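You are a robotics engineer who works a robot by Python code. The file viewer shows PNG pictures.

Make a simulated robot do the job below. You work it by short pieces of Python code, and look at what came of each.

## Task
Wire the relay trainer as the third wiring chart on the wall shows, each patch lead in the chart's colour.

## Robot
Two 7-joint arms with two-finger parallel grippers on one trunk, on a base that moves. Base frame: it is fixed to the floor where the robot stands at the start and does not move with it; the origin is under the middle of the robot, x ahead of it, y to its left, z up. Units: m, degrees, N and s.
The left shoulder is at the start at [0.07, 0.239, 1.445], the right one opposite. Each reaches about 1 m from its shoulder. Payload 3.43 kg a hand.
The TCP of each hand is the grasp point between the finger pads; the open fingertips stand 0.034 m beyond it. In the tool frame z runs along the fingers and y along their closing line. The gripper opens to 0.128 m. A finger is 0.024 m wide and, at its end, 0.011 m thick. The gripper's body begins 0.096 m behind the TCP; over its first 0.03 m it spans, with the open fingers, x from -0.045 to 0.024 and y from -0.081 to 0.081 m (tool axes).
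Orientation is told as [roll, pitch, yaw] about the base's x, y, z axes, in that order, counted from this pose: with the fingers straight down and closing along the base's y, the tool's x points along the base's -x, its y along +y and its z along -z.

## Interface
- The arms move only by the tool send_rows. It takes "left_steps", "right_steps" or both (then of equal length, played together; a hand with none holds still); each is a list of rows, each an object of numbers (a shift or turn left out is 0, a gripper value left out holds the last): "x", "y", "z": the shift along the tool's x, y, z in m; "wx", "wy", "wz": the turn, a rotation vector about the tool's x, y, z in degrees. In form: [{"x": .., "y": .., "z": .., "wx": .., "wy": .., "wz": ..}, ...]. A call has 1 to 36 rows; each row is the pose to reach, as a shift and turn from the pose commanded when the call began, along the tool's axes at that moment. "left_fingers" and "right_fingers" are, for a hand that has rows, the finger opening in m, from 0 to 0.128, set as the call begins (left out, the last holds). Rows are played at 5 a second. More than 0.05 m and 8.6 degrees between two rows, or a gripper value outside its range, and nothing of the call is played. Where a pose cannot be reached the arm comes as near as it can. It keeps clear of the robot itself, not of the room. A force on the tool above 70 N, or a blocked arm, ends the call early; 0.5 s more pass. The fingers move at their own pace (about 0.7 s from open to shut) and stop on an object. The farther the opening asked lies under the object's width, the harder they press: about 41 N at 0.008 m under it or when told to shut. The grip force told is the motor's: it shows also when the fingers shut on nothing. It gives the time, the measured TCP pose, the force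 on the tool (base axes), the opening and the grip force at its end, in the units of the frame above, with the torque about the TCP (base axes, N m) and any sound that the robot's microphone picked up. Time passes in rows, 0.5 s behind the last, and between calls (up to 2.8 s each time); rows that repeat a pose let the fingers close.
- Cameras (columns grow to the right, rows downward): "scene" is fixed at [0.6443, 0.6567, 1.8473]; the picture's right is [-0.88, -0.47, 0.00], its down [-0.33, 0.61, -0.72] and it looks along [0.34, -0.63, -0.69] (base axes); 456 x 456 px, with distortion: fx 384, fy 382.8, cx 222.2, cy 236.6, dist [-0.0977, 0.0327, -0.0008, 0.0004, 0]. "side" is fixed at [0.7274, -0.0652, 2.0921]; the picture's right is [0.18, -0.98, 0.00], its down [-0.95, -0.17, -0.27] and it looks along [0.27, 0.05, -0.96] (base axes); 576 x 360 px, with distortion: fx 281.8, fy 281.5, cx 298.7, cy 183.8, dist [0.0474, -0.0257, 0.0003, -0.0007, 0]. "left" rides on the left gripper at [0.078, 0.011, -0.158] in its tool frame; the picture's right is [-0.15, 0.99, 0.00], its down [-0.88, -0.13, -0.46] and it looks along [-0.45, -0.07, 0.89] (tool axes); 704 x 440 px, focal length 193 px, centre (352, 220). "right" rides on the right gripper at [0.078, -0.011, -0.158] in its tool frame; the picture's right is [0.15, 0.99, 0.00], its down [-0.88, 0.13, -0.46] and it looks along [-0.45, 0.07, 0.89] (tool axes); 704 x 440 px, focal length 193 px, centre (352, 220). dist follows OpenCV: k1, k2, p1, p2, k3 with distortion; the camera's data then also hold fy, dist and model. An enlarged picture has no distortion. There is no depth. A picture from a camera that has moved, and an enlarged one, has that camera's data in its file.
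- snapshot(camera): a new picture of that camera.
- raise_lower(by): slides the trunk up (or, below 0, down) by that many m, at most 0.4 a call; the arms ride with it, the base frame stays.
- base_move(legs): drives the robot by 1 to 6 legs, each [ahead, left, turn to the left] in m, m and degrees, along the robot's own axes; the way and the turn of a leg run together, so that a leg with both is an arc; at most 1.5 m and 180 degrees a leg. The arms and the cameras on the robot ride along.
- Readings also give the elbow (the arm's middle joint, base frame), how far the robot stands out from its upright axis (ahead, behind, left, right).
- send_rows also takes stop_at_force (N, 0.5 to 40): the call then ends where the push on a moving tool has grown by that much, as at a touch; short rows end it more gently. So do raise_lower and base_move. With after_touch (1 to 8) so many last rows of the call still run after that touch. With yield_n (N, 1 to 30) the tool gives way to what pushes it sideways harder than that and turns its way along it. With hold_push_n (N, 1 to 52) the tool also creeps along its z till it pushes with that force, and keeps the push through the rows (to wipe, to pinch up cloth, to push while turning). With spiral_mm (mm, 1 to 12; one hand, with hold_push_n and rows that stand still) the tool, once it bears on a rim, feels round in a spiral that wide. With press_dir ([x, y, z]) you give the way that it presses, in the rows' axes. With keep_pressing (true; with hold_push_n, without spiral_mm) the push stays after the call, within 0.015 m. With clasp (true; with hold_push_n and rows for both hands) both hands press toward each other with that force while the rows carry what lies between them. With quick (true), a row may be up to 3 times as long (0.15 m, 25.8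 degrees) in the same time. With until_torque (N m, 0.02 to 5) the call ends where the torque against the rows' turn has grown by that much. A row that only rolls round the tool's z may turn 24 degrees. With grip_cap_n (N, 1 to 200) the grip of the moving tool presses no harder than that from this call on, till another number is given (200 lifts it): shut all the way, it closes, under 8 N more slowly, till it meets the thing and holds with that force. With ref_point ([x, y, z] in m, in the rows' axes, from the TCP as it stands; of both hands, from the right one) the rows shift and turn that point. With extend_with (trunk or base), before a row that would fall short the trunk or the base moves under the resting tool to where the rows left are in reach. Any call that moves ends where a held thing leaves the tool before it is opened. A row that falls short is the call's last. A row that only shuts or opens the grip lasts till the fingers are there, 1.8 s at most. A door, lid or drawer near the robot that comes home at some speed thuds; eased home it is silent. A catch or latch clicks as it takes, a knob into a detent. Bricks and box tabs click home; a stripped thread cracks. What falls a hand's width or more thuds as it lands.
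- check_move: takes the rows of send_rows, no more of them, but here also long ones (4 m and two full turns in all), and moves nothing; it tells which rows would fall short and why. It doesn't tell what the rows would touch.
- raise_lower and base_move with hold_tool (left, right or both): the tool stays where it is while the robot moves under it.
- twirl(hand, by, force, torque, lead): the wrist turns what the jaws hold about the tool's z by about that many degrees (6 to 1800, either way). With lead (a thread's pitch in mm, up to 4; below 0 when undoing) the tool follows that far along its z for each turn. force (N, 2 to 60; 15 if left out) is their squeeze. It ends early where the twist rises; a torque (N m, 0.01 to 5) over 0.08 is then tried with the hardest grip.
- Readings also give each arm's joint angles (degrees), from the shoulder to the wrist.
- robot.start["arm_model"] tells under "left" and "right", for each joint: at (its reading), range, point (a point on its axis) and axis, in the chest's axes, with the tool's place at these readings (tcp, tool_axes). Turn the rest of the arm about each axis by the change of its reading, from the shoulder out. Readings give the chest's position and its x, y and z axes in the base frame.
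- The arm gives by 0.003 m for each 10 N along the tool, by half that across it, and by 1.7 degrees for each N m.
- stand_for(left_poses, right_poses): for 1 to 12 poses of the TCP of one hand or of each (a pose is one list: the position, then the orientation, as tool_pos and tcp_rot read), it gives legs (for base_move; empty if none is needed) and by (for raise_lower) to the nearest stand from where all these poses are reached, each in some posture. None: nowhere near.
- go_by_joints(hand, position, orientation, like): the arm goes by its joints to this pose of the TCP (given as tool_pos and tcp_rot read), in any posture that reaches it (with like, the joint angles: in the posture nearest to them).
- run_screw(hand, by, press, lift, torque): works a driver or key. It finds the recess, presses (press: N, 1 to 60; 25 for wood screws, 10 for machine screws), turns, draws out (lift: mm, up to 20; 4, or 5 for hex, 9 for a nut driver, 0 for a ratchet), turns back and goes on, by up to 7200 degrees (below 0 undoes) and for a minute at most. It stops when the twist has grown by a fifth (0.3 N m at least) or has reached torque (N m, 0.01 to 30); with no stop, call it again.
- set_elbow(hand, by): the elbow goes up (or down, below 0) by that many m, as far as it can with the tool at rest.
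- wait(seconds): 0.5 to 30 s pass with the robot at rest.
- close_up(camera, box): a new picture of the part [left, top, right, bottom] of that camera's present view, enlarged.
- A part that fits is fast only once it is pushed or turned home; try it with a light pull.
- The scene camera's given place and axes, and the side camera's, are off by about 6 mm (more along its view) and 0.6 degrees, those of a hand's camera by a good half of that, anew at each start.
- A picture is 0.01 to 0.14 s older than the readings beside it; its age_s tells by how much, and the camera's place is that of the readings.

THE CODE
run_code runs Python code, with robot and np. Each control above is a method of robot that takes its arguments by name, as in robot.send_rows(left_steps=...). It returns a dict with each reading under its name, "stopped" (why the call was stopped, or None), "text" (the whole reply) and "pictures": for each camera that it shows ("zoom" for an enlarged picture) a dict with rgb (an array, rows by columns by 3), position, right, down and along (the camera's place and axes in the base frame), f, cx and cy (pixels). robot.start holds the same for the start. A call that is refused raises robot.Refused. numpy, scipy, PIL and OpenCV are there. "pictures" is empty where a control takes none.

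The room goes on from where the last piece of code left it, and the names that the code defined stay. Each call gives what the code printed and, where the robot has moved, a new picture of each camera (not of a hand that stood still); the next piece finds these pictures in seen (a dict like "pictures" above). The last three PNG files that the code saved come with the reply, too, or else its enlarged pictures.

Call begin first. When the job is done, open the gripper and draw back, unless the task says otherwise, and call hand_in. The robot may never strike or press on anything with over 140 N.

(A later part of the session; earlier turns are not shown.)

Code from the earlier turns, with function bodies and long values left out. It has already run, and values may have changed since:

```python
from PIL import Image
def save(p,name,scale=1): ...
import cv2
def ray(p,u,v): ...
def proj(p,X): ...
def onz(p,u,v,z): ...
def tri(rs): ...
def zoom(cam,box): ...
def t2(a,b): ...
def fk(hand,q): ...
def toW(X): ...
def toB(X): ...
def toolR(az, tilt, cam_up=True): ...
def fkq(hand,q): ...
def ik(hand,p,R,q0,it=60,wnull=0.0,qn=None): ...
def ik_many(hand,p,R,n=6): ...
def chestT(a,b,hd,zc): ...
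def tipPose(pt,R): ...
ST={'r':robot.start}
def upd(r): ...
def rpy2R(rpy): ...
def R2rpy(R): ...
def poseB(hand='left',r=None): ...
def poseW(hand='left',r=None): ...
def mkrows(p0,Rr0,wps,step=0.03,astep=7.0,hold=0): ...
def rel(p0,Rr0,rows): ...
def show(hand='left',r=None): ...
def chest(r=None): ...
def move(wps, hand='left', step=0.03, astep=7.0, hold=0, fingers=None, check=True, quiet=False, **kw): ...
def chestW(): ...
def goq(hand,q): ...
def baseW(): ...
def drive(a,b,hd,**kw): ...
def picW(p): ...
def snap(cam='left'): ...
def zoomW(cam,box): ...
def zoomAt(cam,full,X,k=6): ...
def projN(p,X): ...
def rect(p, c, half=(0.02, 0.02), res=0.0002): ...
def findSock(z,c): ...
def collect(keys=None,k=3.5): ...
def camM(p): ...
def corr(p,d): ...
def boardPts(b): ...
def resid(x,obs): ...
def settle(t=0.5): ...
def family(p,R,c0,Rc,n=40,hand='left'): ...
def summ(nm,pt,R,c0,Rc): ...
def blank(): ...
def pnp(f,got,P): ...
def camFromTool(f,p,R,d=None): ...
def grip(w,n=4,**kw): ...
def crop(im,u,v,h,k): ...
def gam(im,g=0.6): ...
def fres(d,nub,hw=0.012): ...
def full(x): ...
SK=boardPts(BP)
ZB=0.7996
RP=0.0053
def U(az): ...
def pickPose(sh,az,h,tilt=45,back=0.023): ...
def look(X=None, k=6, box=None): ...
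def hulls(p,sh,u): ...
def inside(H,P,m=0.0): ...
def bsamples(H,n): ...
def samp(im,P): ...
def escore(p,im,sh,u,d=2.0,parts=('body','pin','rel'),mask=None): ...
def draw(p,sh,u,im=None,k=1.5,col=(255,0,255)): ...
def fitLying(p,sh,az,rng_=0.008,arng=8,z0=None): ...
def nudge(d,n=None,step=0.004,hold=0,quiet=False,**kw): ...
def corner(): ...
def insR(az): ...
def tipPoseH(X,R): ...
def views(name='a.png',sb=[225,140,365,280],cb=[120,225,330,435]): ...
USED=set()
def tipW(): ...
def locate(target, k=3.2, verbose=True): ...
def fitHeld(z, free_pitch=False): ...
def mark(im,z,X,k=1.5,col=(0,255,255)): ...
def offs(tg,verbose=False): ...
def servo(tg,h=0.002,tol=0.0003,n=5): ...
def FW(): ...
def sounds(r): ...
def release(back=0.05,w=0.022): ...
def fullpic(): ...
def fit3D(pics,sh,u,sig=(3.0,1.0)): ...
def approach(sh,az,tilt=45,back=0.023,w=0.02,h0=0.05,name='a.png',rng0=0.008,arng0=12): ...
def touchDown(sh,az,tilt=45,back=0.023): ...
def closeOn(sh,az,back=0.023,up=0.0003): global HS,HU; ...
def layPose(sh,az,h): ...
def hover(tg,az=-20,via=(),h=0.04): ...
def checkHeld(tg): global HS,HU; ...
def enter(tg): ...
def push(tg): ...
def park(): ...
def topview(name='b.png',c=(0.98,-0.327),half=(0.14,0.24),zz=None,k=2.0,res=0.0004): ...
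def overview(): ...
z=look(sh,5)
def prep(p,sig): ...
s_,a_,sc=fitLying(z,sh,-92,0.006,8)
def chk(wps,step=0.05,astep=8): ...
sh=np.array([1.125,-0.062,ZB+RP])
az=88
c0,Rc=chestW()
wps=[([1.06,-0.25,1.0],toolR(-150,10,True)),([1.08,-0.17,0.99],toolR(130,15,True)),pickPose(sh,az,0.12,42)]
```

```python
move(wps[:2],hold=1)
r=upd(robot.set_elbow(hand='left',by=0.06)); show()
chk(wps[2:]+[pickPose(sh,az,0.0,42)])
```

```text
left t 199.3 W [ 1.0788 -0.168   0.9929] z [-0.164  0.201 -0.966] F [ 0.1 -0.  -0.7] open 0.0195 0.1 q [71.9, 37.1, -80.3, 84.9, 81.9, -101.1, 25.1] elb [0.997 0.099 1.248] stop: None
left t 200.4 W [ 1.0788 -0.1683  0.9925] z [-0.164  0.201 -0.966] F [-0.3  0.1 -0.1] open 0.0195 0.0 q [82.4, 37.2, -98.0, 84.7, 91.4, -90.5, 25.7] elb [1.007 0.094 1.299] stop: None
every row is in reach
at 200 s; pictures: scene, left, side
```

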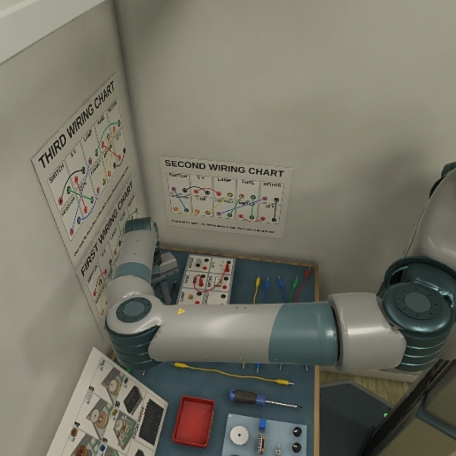

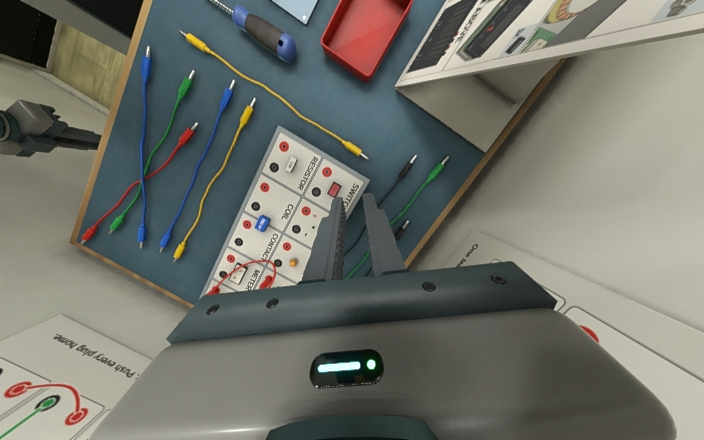

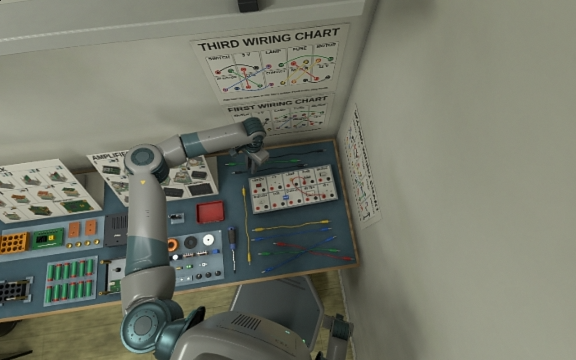

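```python
def approach(sh,az,tilt=45,back=0.023,w=0.02,h0=0.05,name='a.png',rng0=0.008,arng0=12,minsc=75):
    ims=[]
    r=move([pickPose(sh,az,h0,tilt,back)],fingers=w,step=0.01,stop_at_force=5); settle()
    z=look(sh); sh,az,sc=fitLying(z,sh,az,rng0,arng0); print('fit',sh,round(az,1),round(sc)); ims.append(draw(z,sh,U(az),k=1))
    if r['stopped']: sc=0
    if sc>minsc:
        r=move([pickPose(sh,az,0.012,tilt,back)],step=0.005,stop_at_force=3); settle()
        z=look(sh); sh,az,sc=fitLying(z,sh,az,0.004,8); print('fit',sh,round(az,1),round(sc)); ims.append(draw(z,sh,U(az),k=1))
        if r['stopped']: sc=0
    Image.fromarray(np.hstack(ims)).save(name)
    return sh,az,sc
move(wps[2:],hold=1)
sh,az,sc=approach(sh,az,42)
```

```text
left t 202.6 W [ 1.1256 -0.0993  0.9519] z [ 0.023  0.669 -0.743] F [-0.2  0.3  0. ] open 0.0195 0.0 q [82.0, 27.1, -113.0, 72.3, 79.1, -102.8, -16.3] elb [1.005 0.021 1.286] stop: None
left t 205.8 W [ 1.1238 -0.0971  0.8834] z [ 0.022  0.669 -0.743] F [ 0.6 -0.4  0. ] open 0.0195 0.0 q [76.4, 24.0, -114.7, 65.1, 77.2, -97.4, -17.4] elb [0.995 0.006 1.241] stop: None
fit [ 1.1265 -0.0638  0.8049] 88.3 97
left t 209.1 W [ 1.1245 -0.1021  0.8443] z [ 0.017  0.666 -0.745] F [ 0.2  0.2 -0.1] open 0.0195 0.1 q [72.4, 21.3, -114.3, 58.2, 75.7, -94.5, -19.0] elb [ 0.986 -0.013  1.212] stop: None
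fit [ 1.125  -0.065   0.8049] 88.4 92
at 210 s; pictures: scene, left, side, a.png
```

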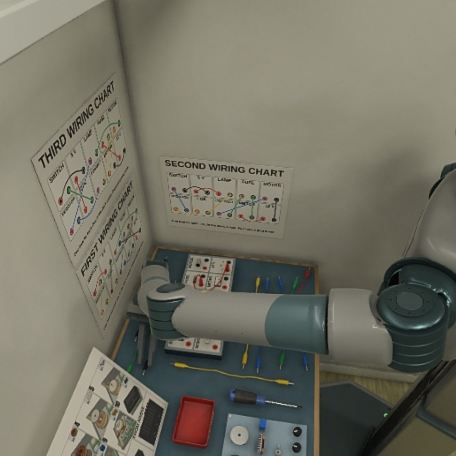

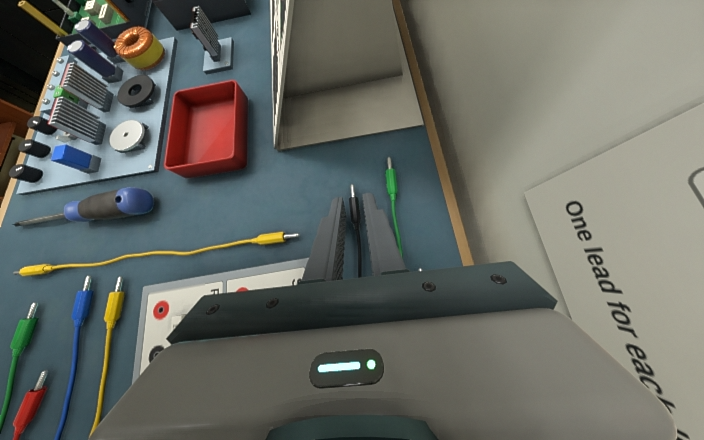

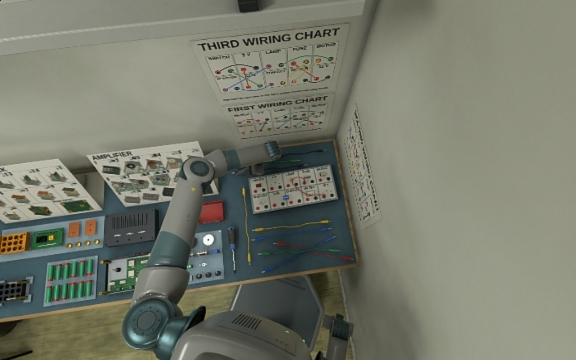

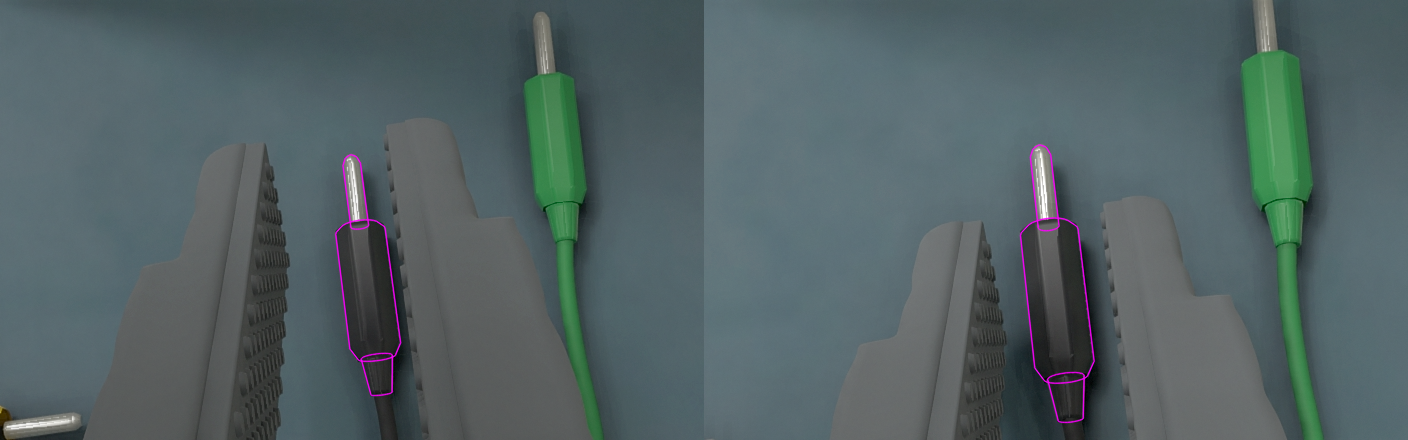

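```python
sh,az,sc,z,h=touchDown(sh,az,42,0.023)
assert h<0.003 and sc>70
closeOn(sh,az,0.024)
nudge([0,0,0.04],step=0.01)
Rp=poseW()[1]
move([tipPoseH([1.115,-0.13,0.98],toolR(100,25,True)),tipPoseH([1.11,-0.24,1.06],toolR(130,0,True)),tipPoseH([1.105,-0.27,1.10],insR(-20))],step=0.02,astep=6,hold=1); settle(1.5)
views()
```

```text
touch True corner h mm 1.4 behind 22.8 side -0.1 az 88.4 sc 85
closed 0.0097 40.7 HS [0.0078 0.     0.0466] HU [0.7408 0.     0.6717]
left t 216.2 W [ 1.1262 -0.1023  0.8738] z [ 0.024  0.671 -0.741] F [-0.5  0.3  0.3] open 0.0097 40.9 q [75.3, 22.8, -114.7, 62.5, 76.8, -96.8, -18.2] elb [ 0.99  -0.002  1.232] stop: None
left t 221.9 W [ 1.0753 -0.2601  1.154 ] z [ 0.696 -0.253 -0.672] F [ 0.3  0.4 -0.8] open 0.0097 41.2 q [86.9, 41.3, -92.4, 125.7, 37.7, -90.5, 93.7] elb [1.007 0.124 1.33 ] stop: None
at 224 s; pictures: scene, left, side, a.png
```

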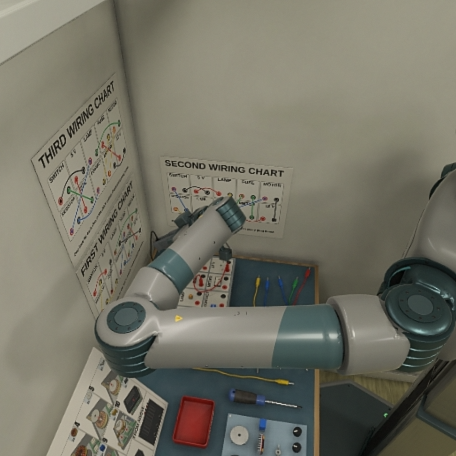

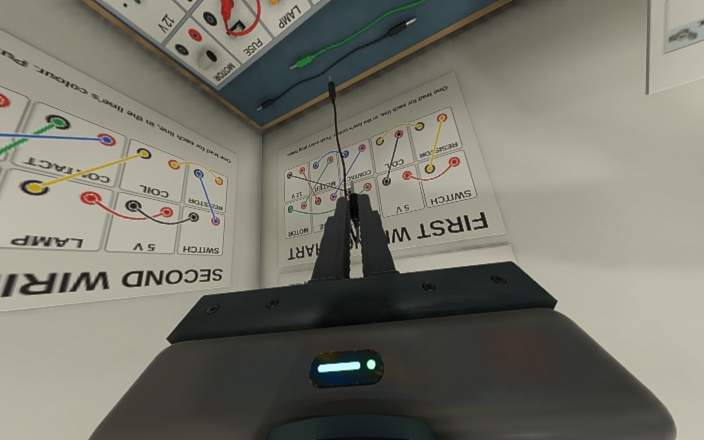

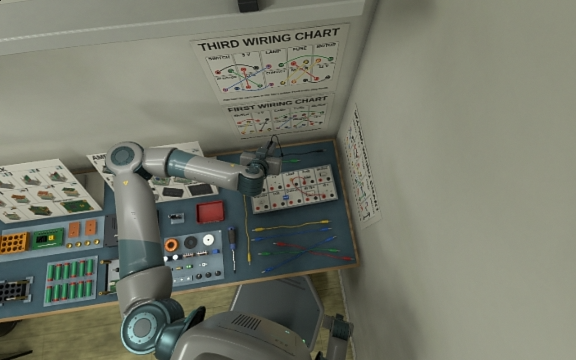

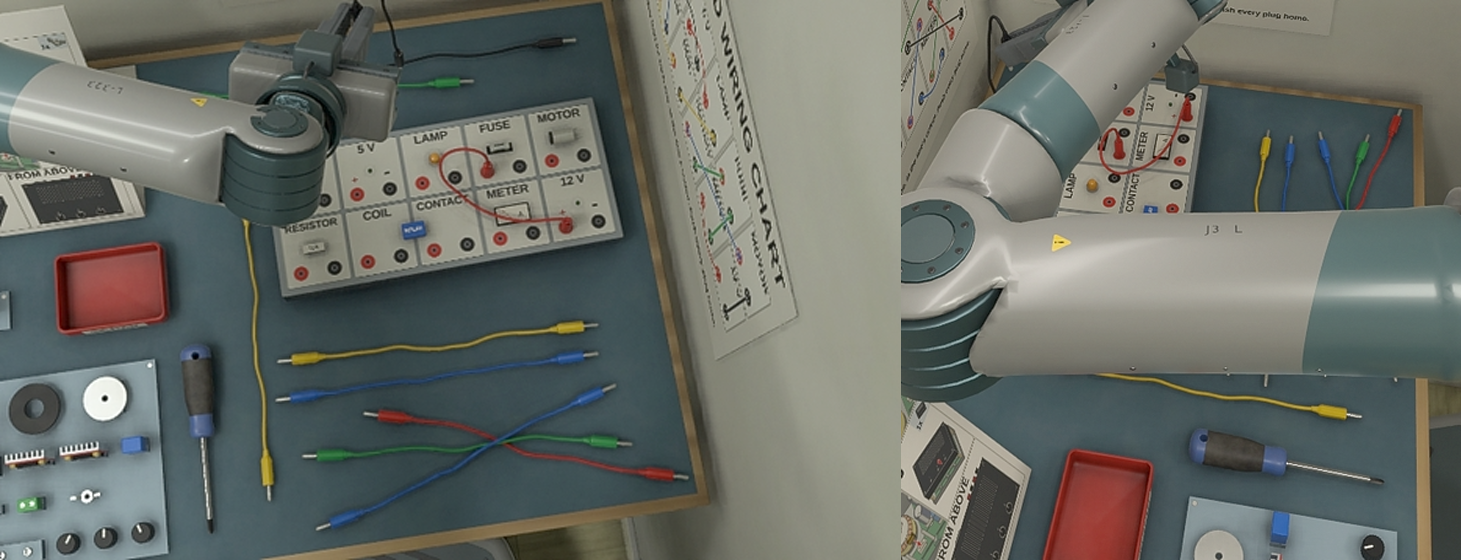

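```python
zl=look(box=[273,50,390,123]); zs=zoomW('side',[260,135,320,172]); 
Image.fromarray(np.hstack([gam(zl['rgb'],0.7),gam(cv2.resize(zs['rgb'],None,fx=440/zs['rgb'].shape[0],fy=440/zs['rgb'].shape[0]),0.7)])).save('a.png'); print(zs['rgb'].shape,zl['rgb'].shape)
```

```text
(358, 576, 3) (440, 704, 3)
at 224 s; pictures: a.png
```

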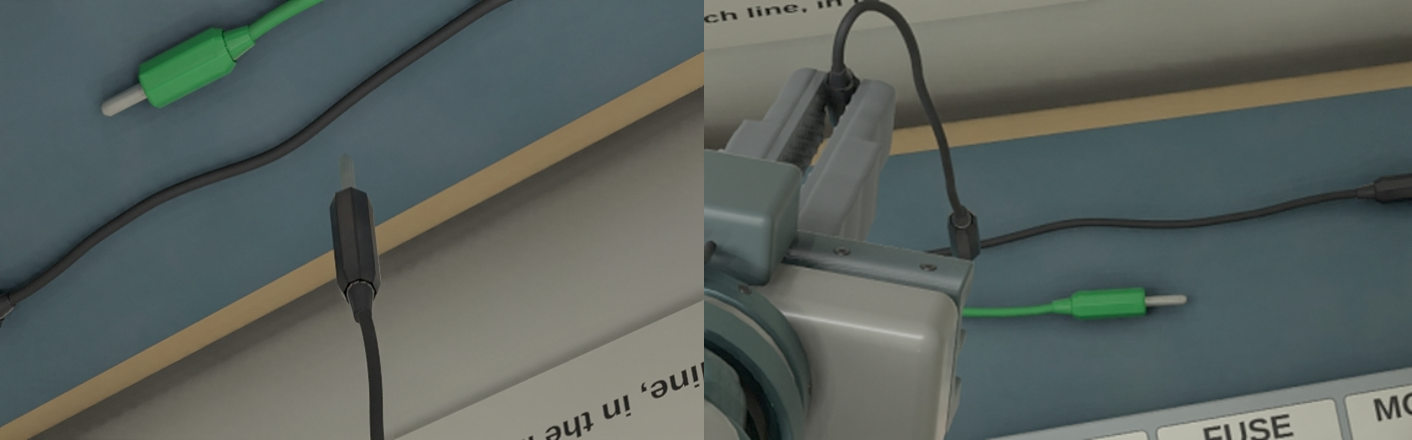

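```python
X,e=tri([ray(zl,364,322),ray(zs,(958-704)/1.229,207/1.229)]); print(X,e,'rel to held tip',X-tipW())
dang=X-tipW()-[0,0,0.055]
land=np.array([1.122,-0.045,ZB]); t0_=land-dang; print(t0_)
Ri=insR(-20)
wps=[tipPoseH(t0_+[0,0,0.05],Ri),tipPoseH(t0_+[0,0,0.005],Ri)]
chk(wps)
```

```text
[ 1.1363 -0.2972  0.946 ] [0.002371074998553879, 0.002371074998553674] rel to held tip [ 0.0333 -0.0268 -0.154 ]
[ 1.0887 -0.0182  1.0086]
every row is in reach
at 224 s; pictures: scene, side
```

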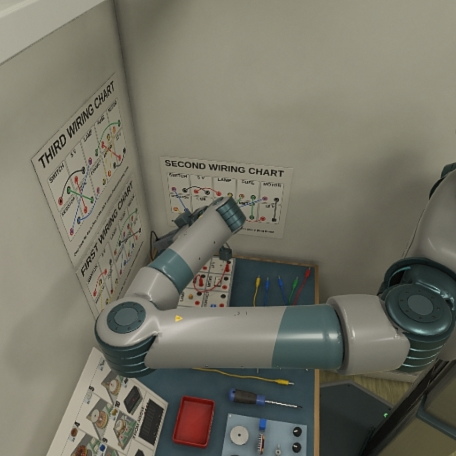

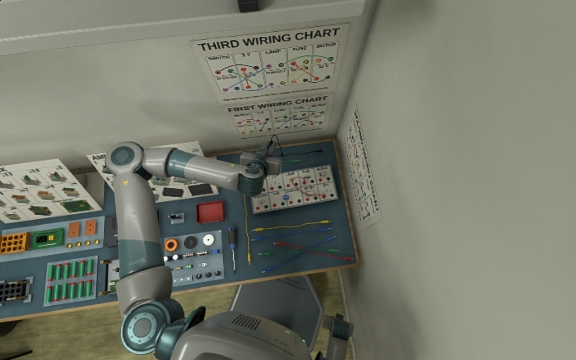

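```python
move(wps[:1],step=0.02,hold=3); settle(2)
move(wps[1:]+[tipPoseH(t0_+[0,-0.03,-0.012],Ri),tipPoseH(t0_+[-0.005,-0.09,-0.05],Ri),tipPoseH(t0_+[-0.03,-0.17,-0.10],Ri)],step=0.012,hold=1)
tg='T3'; hover(tg,-20,h=0.035)
views('b.png')
```

```text
left t 227.2 W [ 1.0618 -0.0055  1.1131] z [ 0.699 -0.251 -0.669] F [ 0.4 -0.3  0.4] open 0.0097 41.3 q [79.5, 81.8, -95.8, 142.3, 27.8, -69.4, 82.8] elb [0.862 0.384 1.328] stop: None
left t 234.2 W [ 1.0296 -0.1824  0.9619] z [ 0.697 -0.255 -0.67 ] F [0.4 0.1 0.2] open 0.0097 40.7 q [66.1, 47.8, -103.7, 127.9, 8.9, -83.9, 102.5] elb [0.971 0.183 1.215] stop: None
left t 235.9 W [ 0.992  -0.2563  0.9234] z [ 0.694 -0.253 -0.674] F [-0.7  0.1 -0.4] open 0.0097 40.7 q [62.1, 34.8, -103.8, 121.2, 7.6, -89.9, 105.9] elb [0.972 0.096 1.171] stop: None
left t 237.6 W [ 0.9858 -0.2598  0.8979] z [ 0.698 -0.255 -0.669] F [ 0.4 -0.3 -0.6] open 0.0097 41.2 q [59.4, 33.4, -104.4, 118.4, 4.7, -89.2, 106.6] elb [0.964 0.089 1.152] stop: None
held fit [0.77 0.03 0.49] 25.9 opening 0.0097
rings ['T1', 'T2', 'T3', 'B3', 'T4', 'B4', 'T5', 'T7'] rms px 0.11 tip err mm [ 0.28  0.22 -0.35] rot [ 0.05 -0.11  0.02]
tip - socket [-2.1  -0.64  8.14]
at 238 s; pictures: scene, left, side, a.png, b.png
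```

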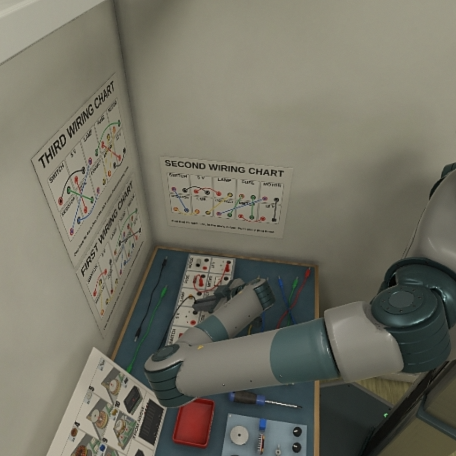

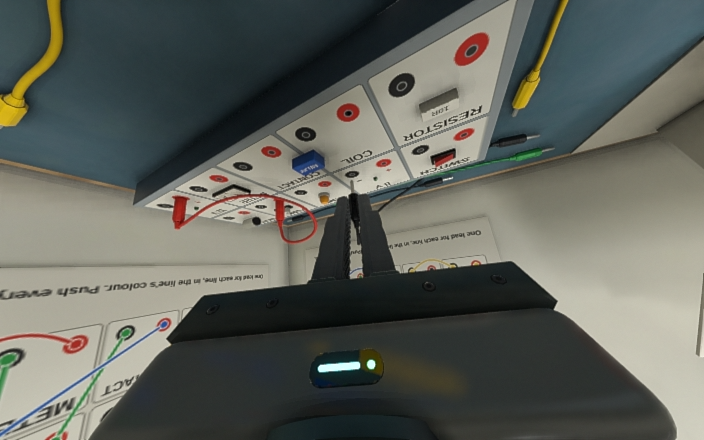

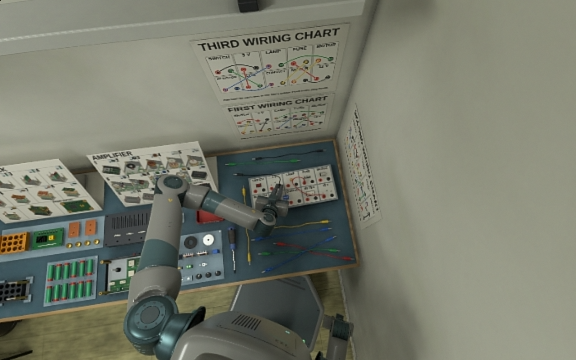

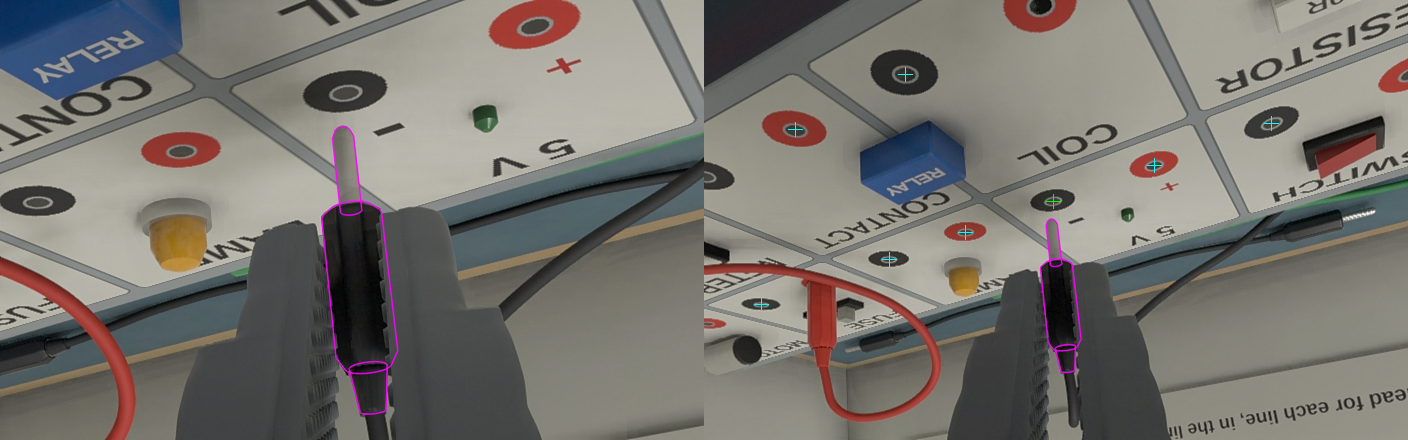

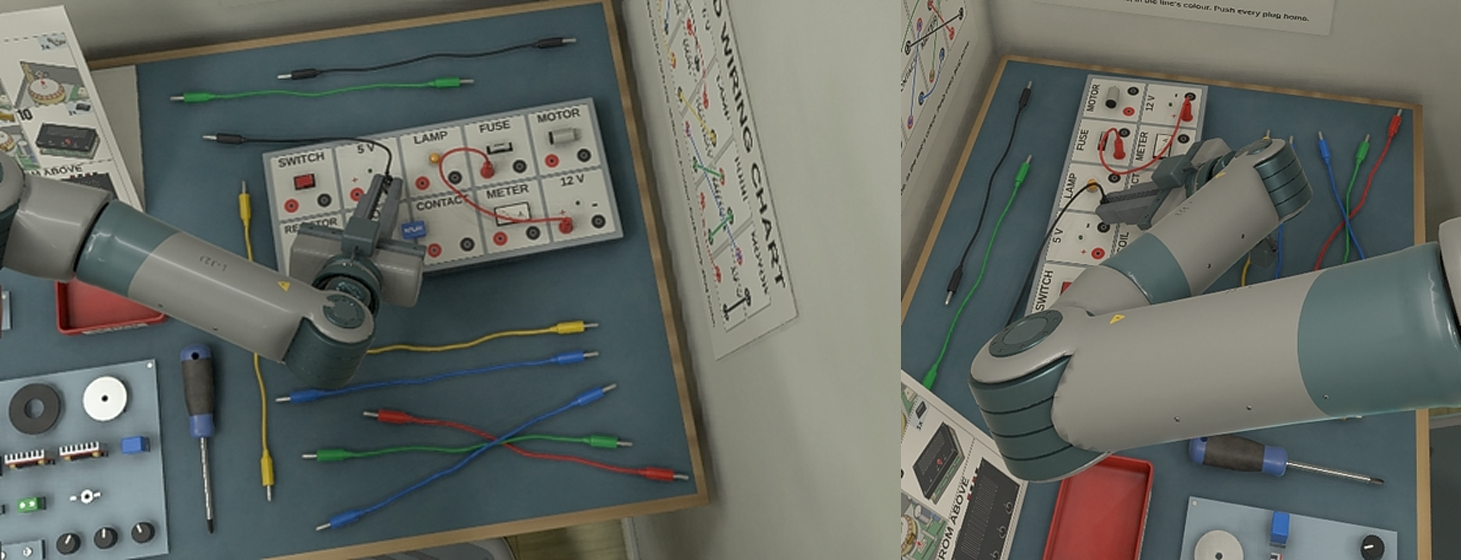

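```python
BIAS=np.array([0.0003,-0.0001,0])
def servo(tg,h=0.002,tol=0.0005,n=7):
    log=[]
    for i in range(n):
        e,q,dt=offs(tg); log.append(tuple((e*1000).round(1).tolist()))
        d=np.array([0,0,h])+BIAS-e
        if np.linalg.norm(d[:2])<tol and -0.0015<d[2]<0.0012: break
        if i==n-1: break
        if i>0: d*=0.7
        nudge(d,hold=2,quiet=True)
    print('  servo',log); return e
def insert(tg):
    e=enter(tg)
    if e[2]<-0.0035:
        ok=push(tg); print('snapped',ok)
        if ok: USED.add(tg); release()
        return ok
    return False
ok=insert(tg)
```

```text
servo [(-2.1, -0.6, 8.1), (-0.1, 0.0, 2.2)]
entered [ 1.05 -0.35 -4.88] [ 2.2 -1.9  3. ] 
  push [ 1.05 -0.32 -8.54] [ 1.6 -1.2  2.6] 0.0097  []
  push [  1.08  -0.29 -10.71] [ 0.3 -1.6  3.1] 0.0097  []
  push [  1.08  -0.3  -11.7 ] [ 0.8 -0.9  6.3] 0.0097  []
  push [  1.12  -0.33 -12.4 ] [-0.5 -1.7  7.6] 0.0097  []
  push [  1.12  -0.3  -13.14] [-1.  -0.4 10. ] 0.0097  []
  push [  1.14  -0.34 -13.87] [ 0.1  1.  12.4] 0.0097  []
  push [  1.17  -0.31 -17.  ] [-0.2 -1.   8.8] 0.0097  ['heard: snap']
  push [  1.19  -0.3  -17.76] [-0.1 -0.2 13.7] 0.0097  []
snapped True
left t 254.0 W [ 0.9532 -0.2446  0.908 ] z [ 0.695 -0.255 -0.672] F [-0.  -0.3 -0.3] open 0.0217 0.1 q [57.7, 33.7, -104.7, 124.0, 2.8, -94.6, 107.6] elb [0.955 0.097 1.144] stop: None
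at 254 s; pictures: scene, left, side, a.png
```

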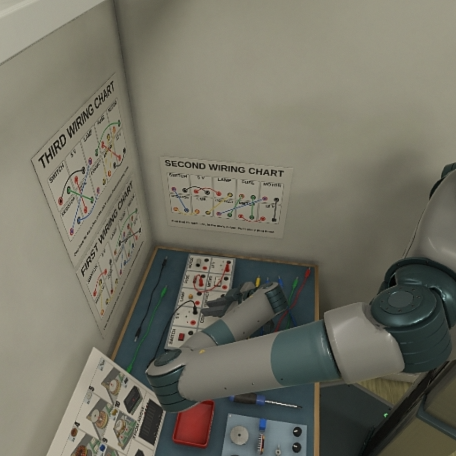

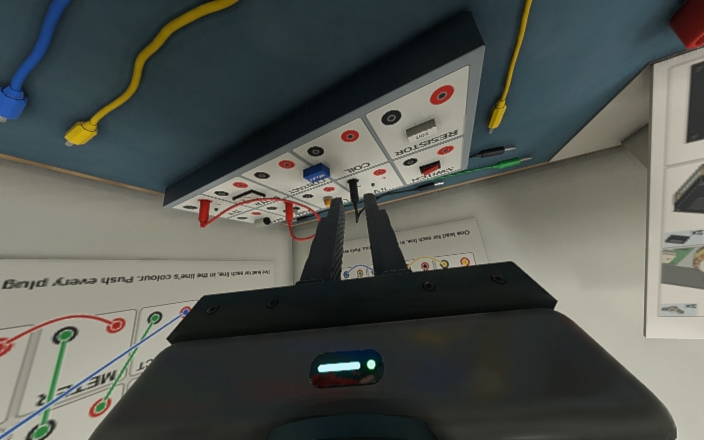

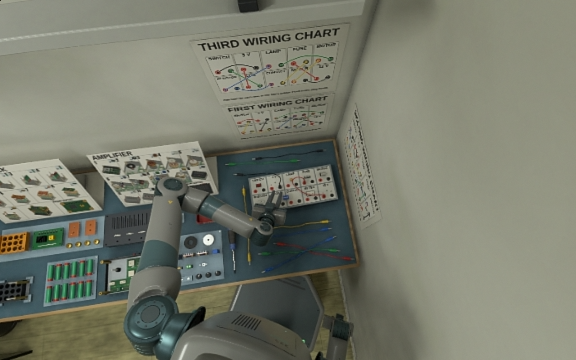

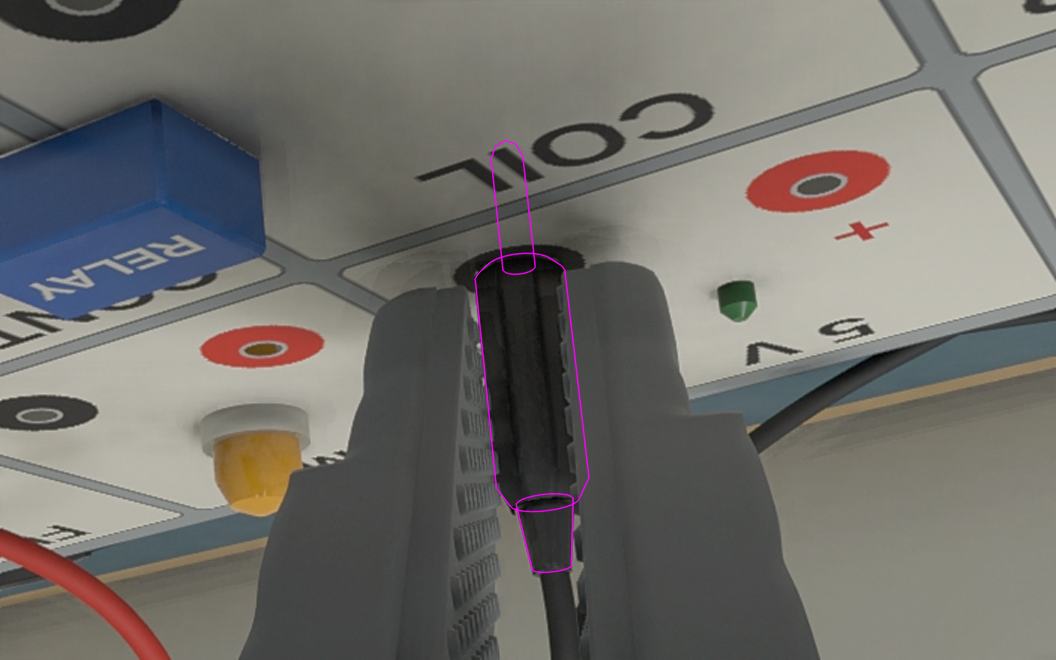

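```python
SV=zoomW('side',[225,140,365,280]); ks=560/SV['rgb'].shape[0]
def sidePlug(tip,tail):
    A=onz(SV,tip[0]/ks,tip[1]/ks,ZB+RP); B=onz(SV,tail[0]/ks,tail[1]/ks,ZB+RP)
    u=(A-B)/np.linalg.norm(A-B); return A-u*0.017+[0,-0.003,0],float(np.degrees(np.arctan2(u[1],u[0])))
sh,az=sidePlug((203,136),(252,138)); print(sh,az)
p,R=poseW()
move([(p+[0,0,0.07],R),([1.06,-0.19,1.0],toolR(130,10,True))],hold=1)
wps=[pickPose(sh,az,0.12,42)]
if not chk(wps+[pickPose(sh,az,0,42)]):
    upd(robot.set_elbow(hand='left',by=0.06)); show(); assert chk(wps+[pickPose(sh,az,0,42)])
move(wps,hold=1,fingers=0.02)
sh,az,sc=approach(sh,az,42,rng0=0.01)
```

```text
[ 1.1187 -0.0717  0.8049] 78.78957394492984
left t 257.1 W [ 1.0605 -0.1899  0.9999] z [-0.114  0.131 -0.985] F [ 0.2 -0.5  0. ] open 0.0217 0.0 q [81.3, 38.2, -94.3, 91.5, 88.1, -88.9, 31.2] elb [1.006 0.101 1.294] stop: None
every row is in reach
left t 259.3 W [ 1.1122 -0.1077  0.9533] z [ 0.131  0.663 -0.737] F [-0.2 -0.5  0.2] open 0.0197 0.0 q [83.0, 27.8, -114.1, 80.5, 75.0, -102.6, -16.7] elb [1.008 0.027 1.288] stop: None
left t 262.5 W [ 1.1102 -0.1094  0.8849] z [ 0.13   0.656 -0.743] F [-0.5 -0.   0.4] open 0.0197 0.0 q [76.4, 25.0, -114.4, 73.5, 71.5, -97.7, -17.3] elb [0.997 0.013 1.243] stop: None
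fit [ 1.1181 -0.073   0.8049] 76.3 99
left t 265.3 W [ 1.1088 -0.1094  0.8417] z [ 0.156  0.653 -0.741] F [ 0.2 -0.3 -0.7] open 0.0197 0.2 q [73.3, 22.8, -116.4, 69.3, 69.7, -93.6, -19.5] elb [ 0.989 -0.001  1.218] stop: None
fit [ 1.1177 -0.0727  0.8049] 76.3 93
at 266 s; pictures: scene, left, side, a.png
```

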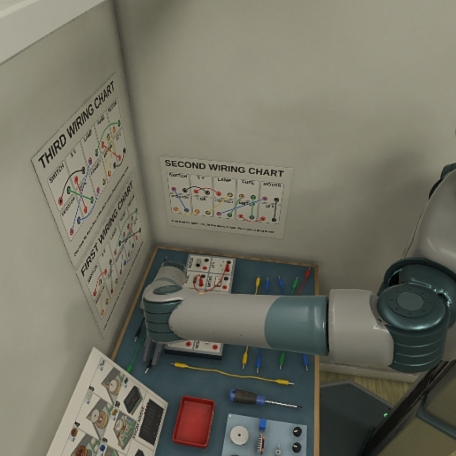

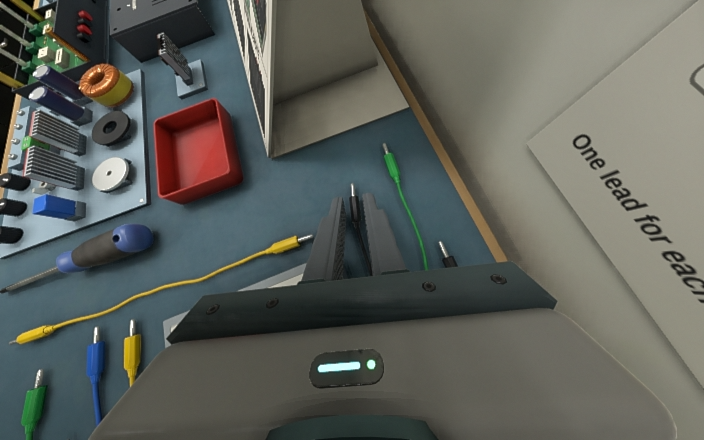

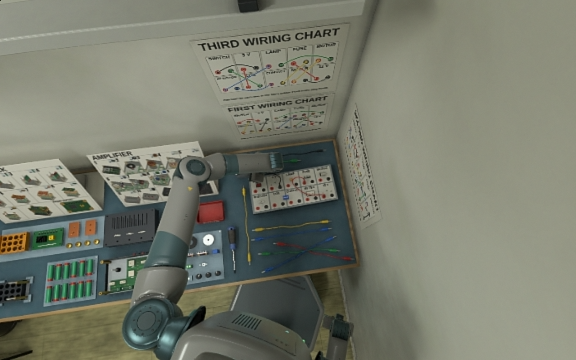

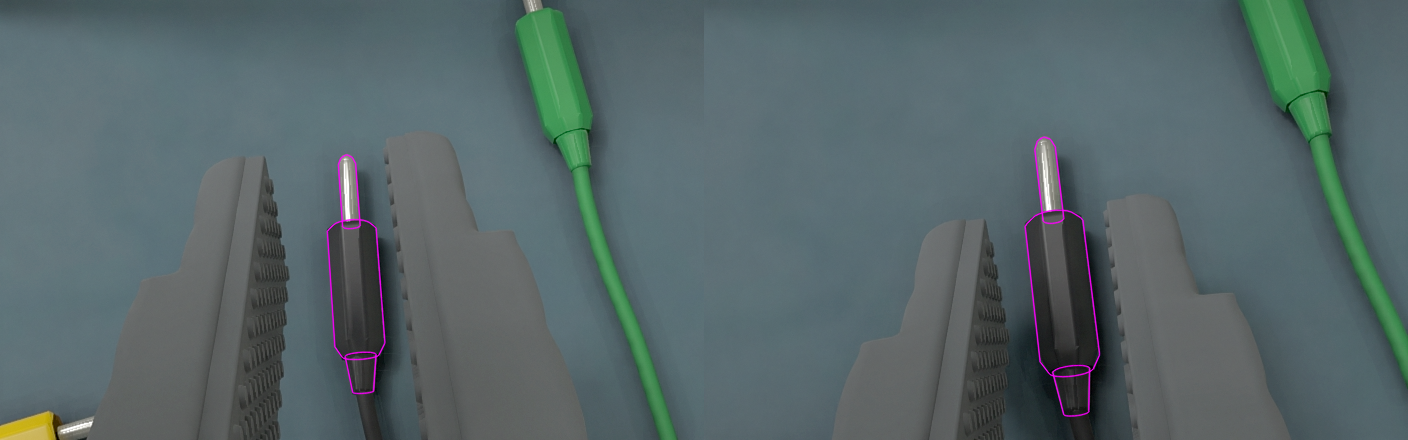

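```python
def grab(sh,az,tilt,back=0.024,minsc=70):
    sh,az,sc,z,h=touchDown(sh,az,tilt,back)
    if not(h<0.003 and sc>minsc):
        Image.fromarray(draw(z,sh,U(az))).save('a.png'); raise RuntimeError('not down or no fit')
    closeOn(sh,az,back)
    assert 0.0085<ST['r']['left_opening']<0.0112
    return sh,az
sh,az=grab(sh,az,42)
nudge([0,0,0.04],step=0.01)
tg='T0'
hover(tg,-15,via=[tipPoseH([1.115,-0.10,0.88],toolR(105,5,True)),tipPoseH([1.11,-0.17,0.885],insR(-15))],h=0.04)
views('b.png')
```

```text
touch True corner h mm -0.2 behind 24.1 side 1.3 az 75.9 sc 87
closed 0.0094 40.9 HS [0.0099 0.     0.0461] HU [0.7466 0.     0.6652]
left t 272.5 W [ 1.1077 -0.1083  0.875 ] z [ 0.163  0.645 -0.747] F [ 0.2 -0.7  0.9] open 0.0094 40.8 q [75.9, 25.3, -115.0, 74.8, 69.8, -96.3, -18.6] elb [0.996 0.013 1.238] stop: None
left t 278.3 W [ 0.9863 -0.1468  0.9302] z [ 0.722 -0.195 -0.664] F [-0.4 -0.6  0.2] open 0.0094 41.1 q [47.8, 48.8, -91.4, 131.7, -0.9, -92.4, 99.7] elb [0.925 0.212 1.141] stop: None
left t 280.1 W [ 0.9858 -0.1476  0.8971] z [ 0.723 -0.187 -0.665] F [-0.3 -0.2 -0.2] open 0.0094 40.5 q [45.9, 47.4, -93.1, 127.2, -3.6, -89.8, 101.7] elb [0.918 0.21  1.129] stop: None
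held fit [-0.05 -0.15  0.12] 33.7 opening 0.0094
rings ['T0', 'B0', 'T1', 'B1', 'T2', 'T4'] rms px 0.12 tip err mm [ 0.9  -0.58 -0.2 ] rot [-0.02 -0.06 -0.18]
tip - socket [ 0.41 -0.24  7.05]
at 281 s; pictures: scene, left, side, a.png, b.png
```

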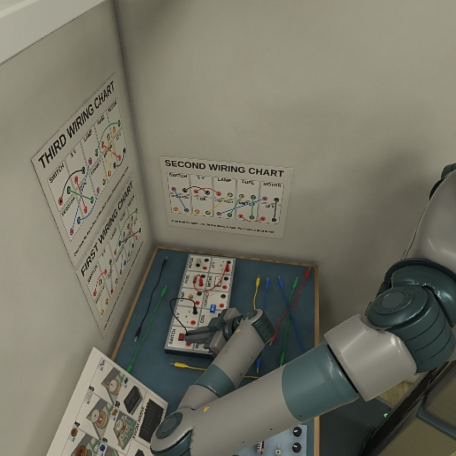

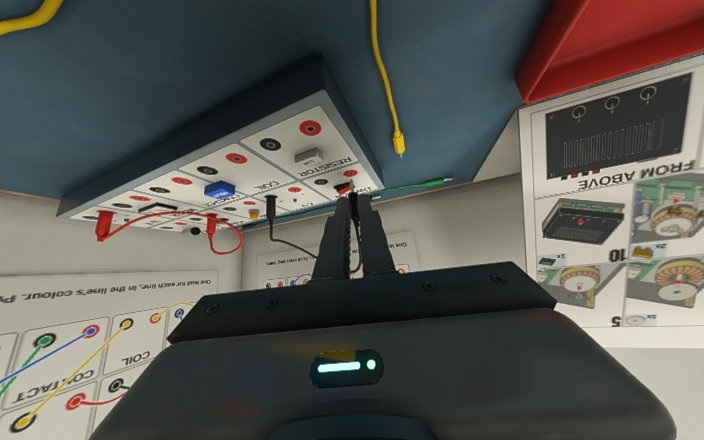

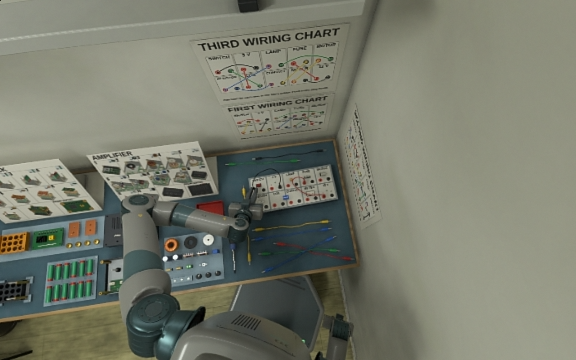

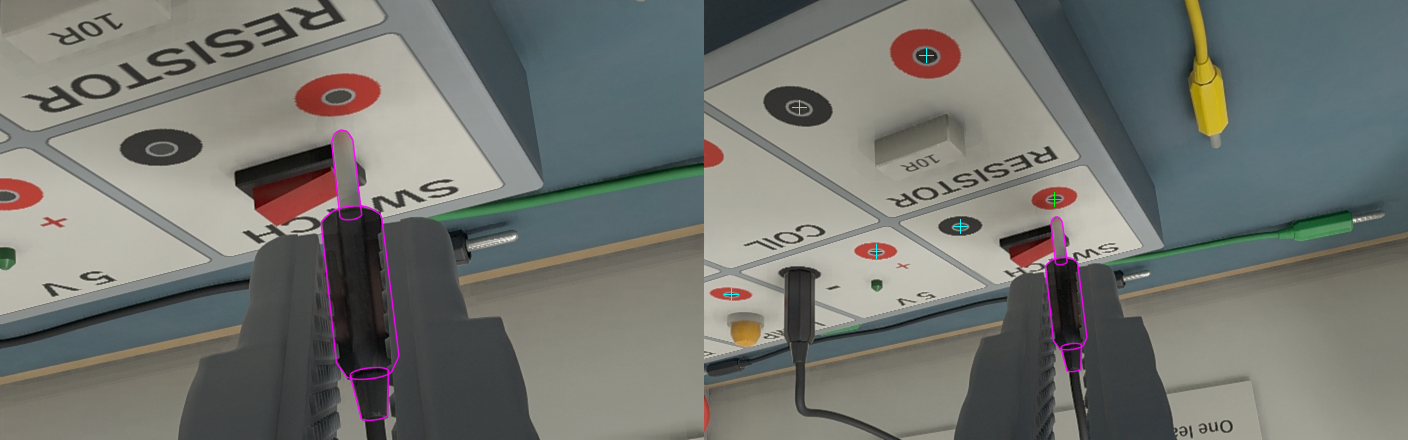

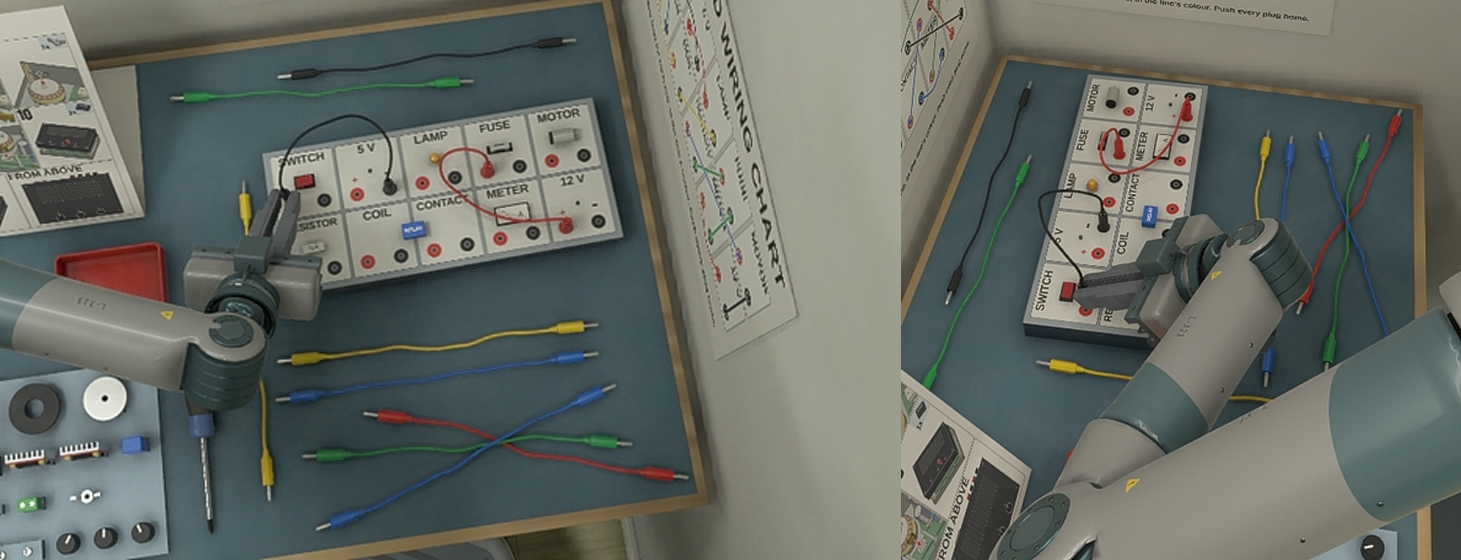

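```python
ok=insert(tg)
```

```text
servo [(0.4, -0.2, 7.1), (0.0, -0.6, 2.4), (1.1, -0.7, 2.1), (0.1, 0.1, 1.1)]
entered [-0.23  0.01 -4.35] [-2.5  1.2  2.1] 
  push [-0.15  0.01 -7.37] [-2.6 -0.2  2.5] 0.0094  []
  push [ -0.14  -0.01 -10.34] [-2.5  1.   2.2] 0.0094  []
  push [ -0.11  -0.   -11.22] [-4.1  0.8  5.6] 0.0094  []
  push [ -0.09  -0.06 -11.91] [-1.7  3.   7.7] 0.0094  []
  push [ -0.08  -0.06 -12.95] [-2.9  2.7 11. ] 0.0094  []
  push [  0.03  -0.06 -13.16] [-3.   2.3 11.6] 0.0094  []
  push [  0.13  -0.1  -16.67] [-2.2  2.6  8.7] 0.0094  ['heard: snap']
  push [  0.12  -0.07 -17.12] [-3.1  1.7 11.3] 0.0094  []
  push [  0.38  -0.21 -17.2 ] [-3.2  3.7 15.4] 0.0094  []
snapped True
left t 298.6 W [ 0.9517 -0.1375  0.9066] z [ 0.72  -0.189 -0.668] F [-0.3  0.1  0.4] open 0.0217 0.0 q [43.2, 47.4, -93.4, 132.7, -6.3, -95.3, 102.0] elb [0.91  0.215 1.118] stop: None
at 299 s; pictures: scene, left, side, a.png
```

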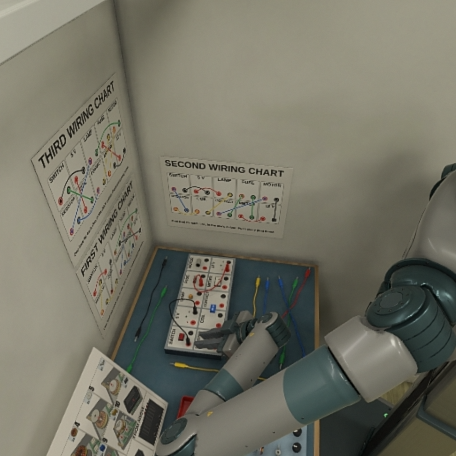

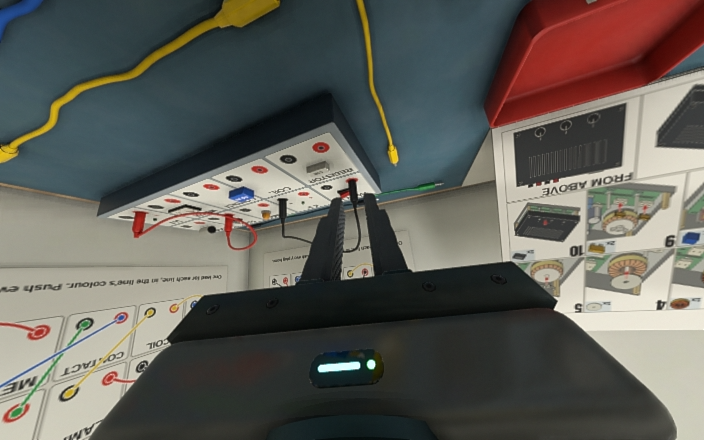

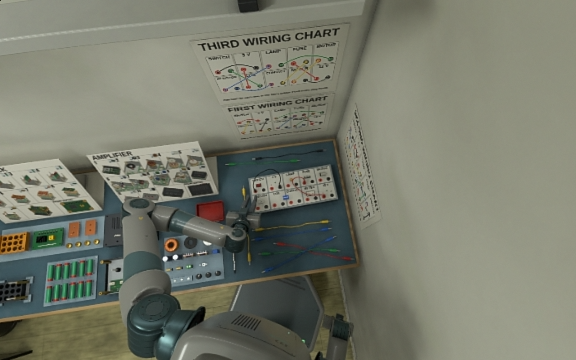

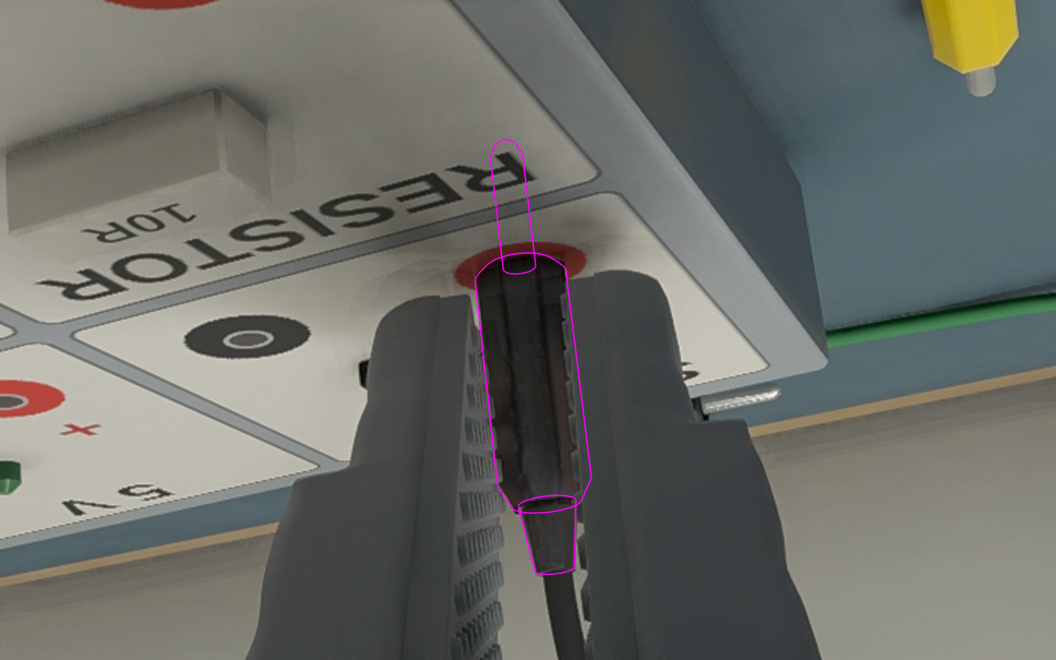

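```python
sh,az=sidePlug((473,81),(425,85)); print(sh,az)
p,R=poseW()
move([(p+[0,0,0.10],R),([1.03,-0.27,1.03],toolR(-140,0,True)),pickPose(sh,az,0.16,5,0.024)],hold=1,fingers=0.02)
sh,az,sc=approach(sh,az,5,0.024,rng0=0.01)
```

```text
[ 1.143  -0.3675  0.8049] -93.69748418669892
CHECK: left hand would fall short: row 4 (row 4: joint 4 at its end (1 is at the shoulder); short by 0.007 m and 0.0 degrees; another posture of the arm reaches the last pose; with extend_with the robot looks for a place from which the rows are in reach)
Traceback (most recent call last):
  File "code55", line 4, in <module>
    move([(p+[0,0,0.10],R),([1.03,-0.27,1.03],toolR(-140,0,True)),pickPose(sh,az,0.16,5,0.024)],hold=1,fingers=0.02)
    ~~~~^^^^^^^^^^^^^^^^^^^^^^^^^^^^^^^^^^^^^^^^^^^^^^^^^^^^^^^^^^^^^^^^^^^^^^^^^^^^^^^^^^^^^^^^^^^^^^^^^^^^^^^^^^^^
  File "code8", line 14, in move
    print('CHECK:',c); raise RuntimeError('out of reach')
                       ^^^^^^^^^^^^^^^^^^^^^^^^^^^^^^^^^^
RuntimeError: out of reach
at 299 s; pictures: scene, side
```

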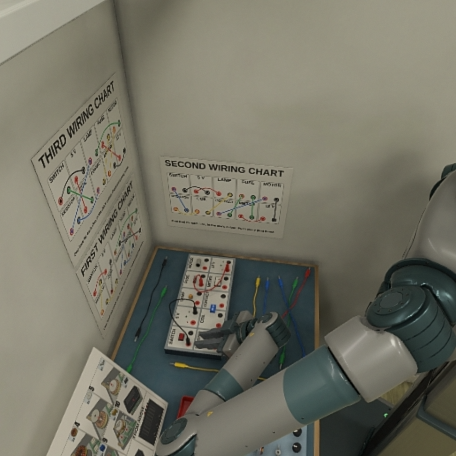

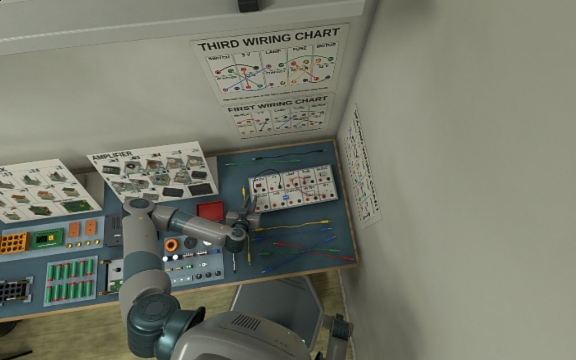

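```python
move([(p+[0,-0.06,0.09],R),([0.98,-0.25,1.03],toolR(-15,20,False)),([1.03,-0.29,1.03],toolR(-140,0,True)),pickPose(sh,az,0.16,5,0.024)],hold=1,fingers=0.02)
sh,az,sc=approach(sh,az,5,0.024,rng0=0.01)
```

```text
left t 304.4 W [ 1.142  -0.3559  0.9927] z [-0.002 -0.084 -0.996] F [ 0.  -0.5 -0.3] open 0.0194 0.0 q [68.7, 17.7, -65.0, 62.0, 65.6, -91.1, 152.5] elb [ 0.978 -0.04   1.213] stop: None
left t 309.2 W [ 1.1439 -0.3508  0.8853] z [-0.005 -0.08  -0.997] F [0.1 0.9 0.1] open 0.0194 0.1 q [62.1, 14.6, -65.4, 52.3, 61.2, -81.9, 147.0] elb [ 0.956 -0.054  1.163] stop: None
fit [ 1.1438 -0.3692  0.8049] -95.4 128
left t 311.8 W [ 1.1411 -0.3535  0.8477] z [-0.013 -0.095 -0.995] F [0.6 0.2 0.1] open 0.0194 0.0 q [60.2, 12.1, -65.1, 46.0, 60.7, -77.5, 141.4] elb [ 0.945 -0.067  1.151] stop: None
fit [ 1.1419 -0.3687  0.8049] -95.3 125
at 312 s; pictures: scene, left, side, a.png
```

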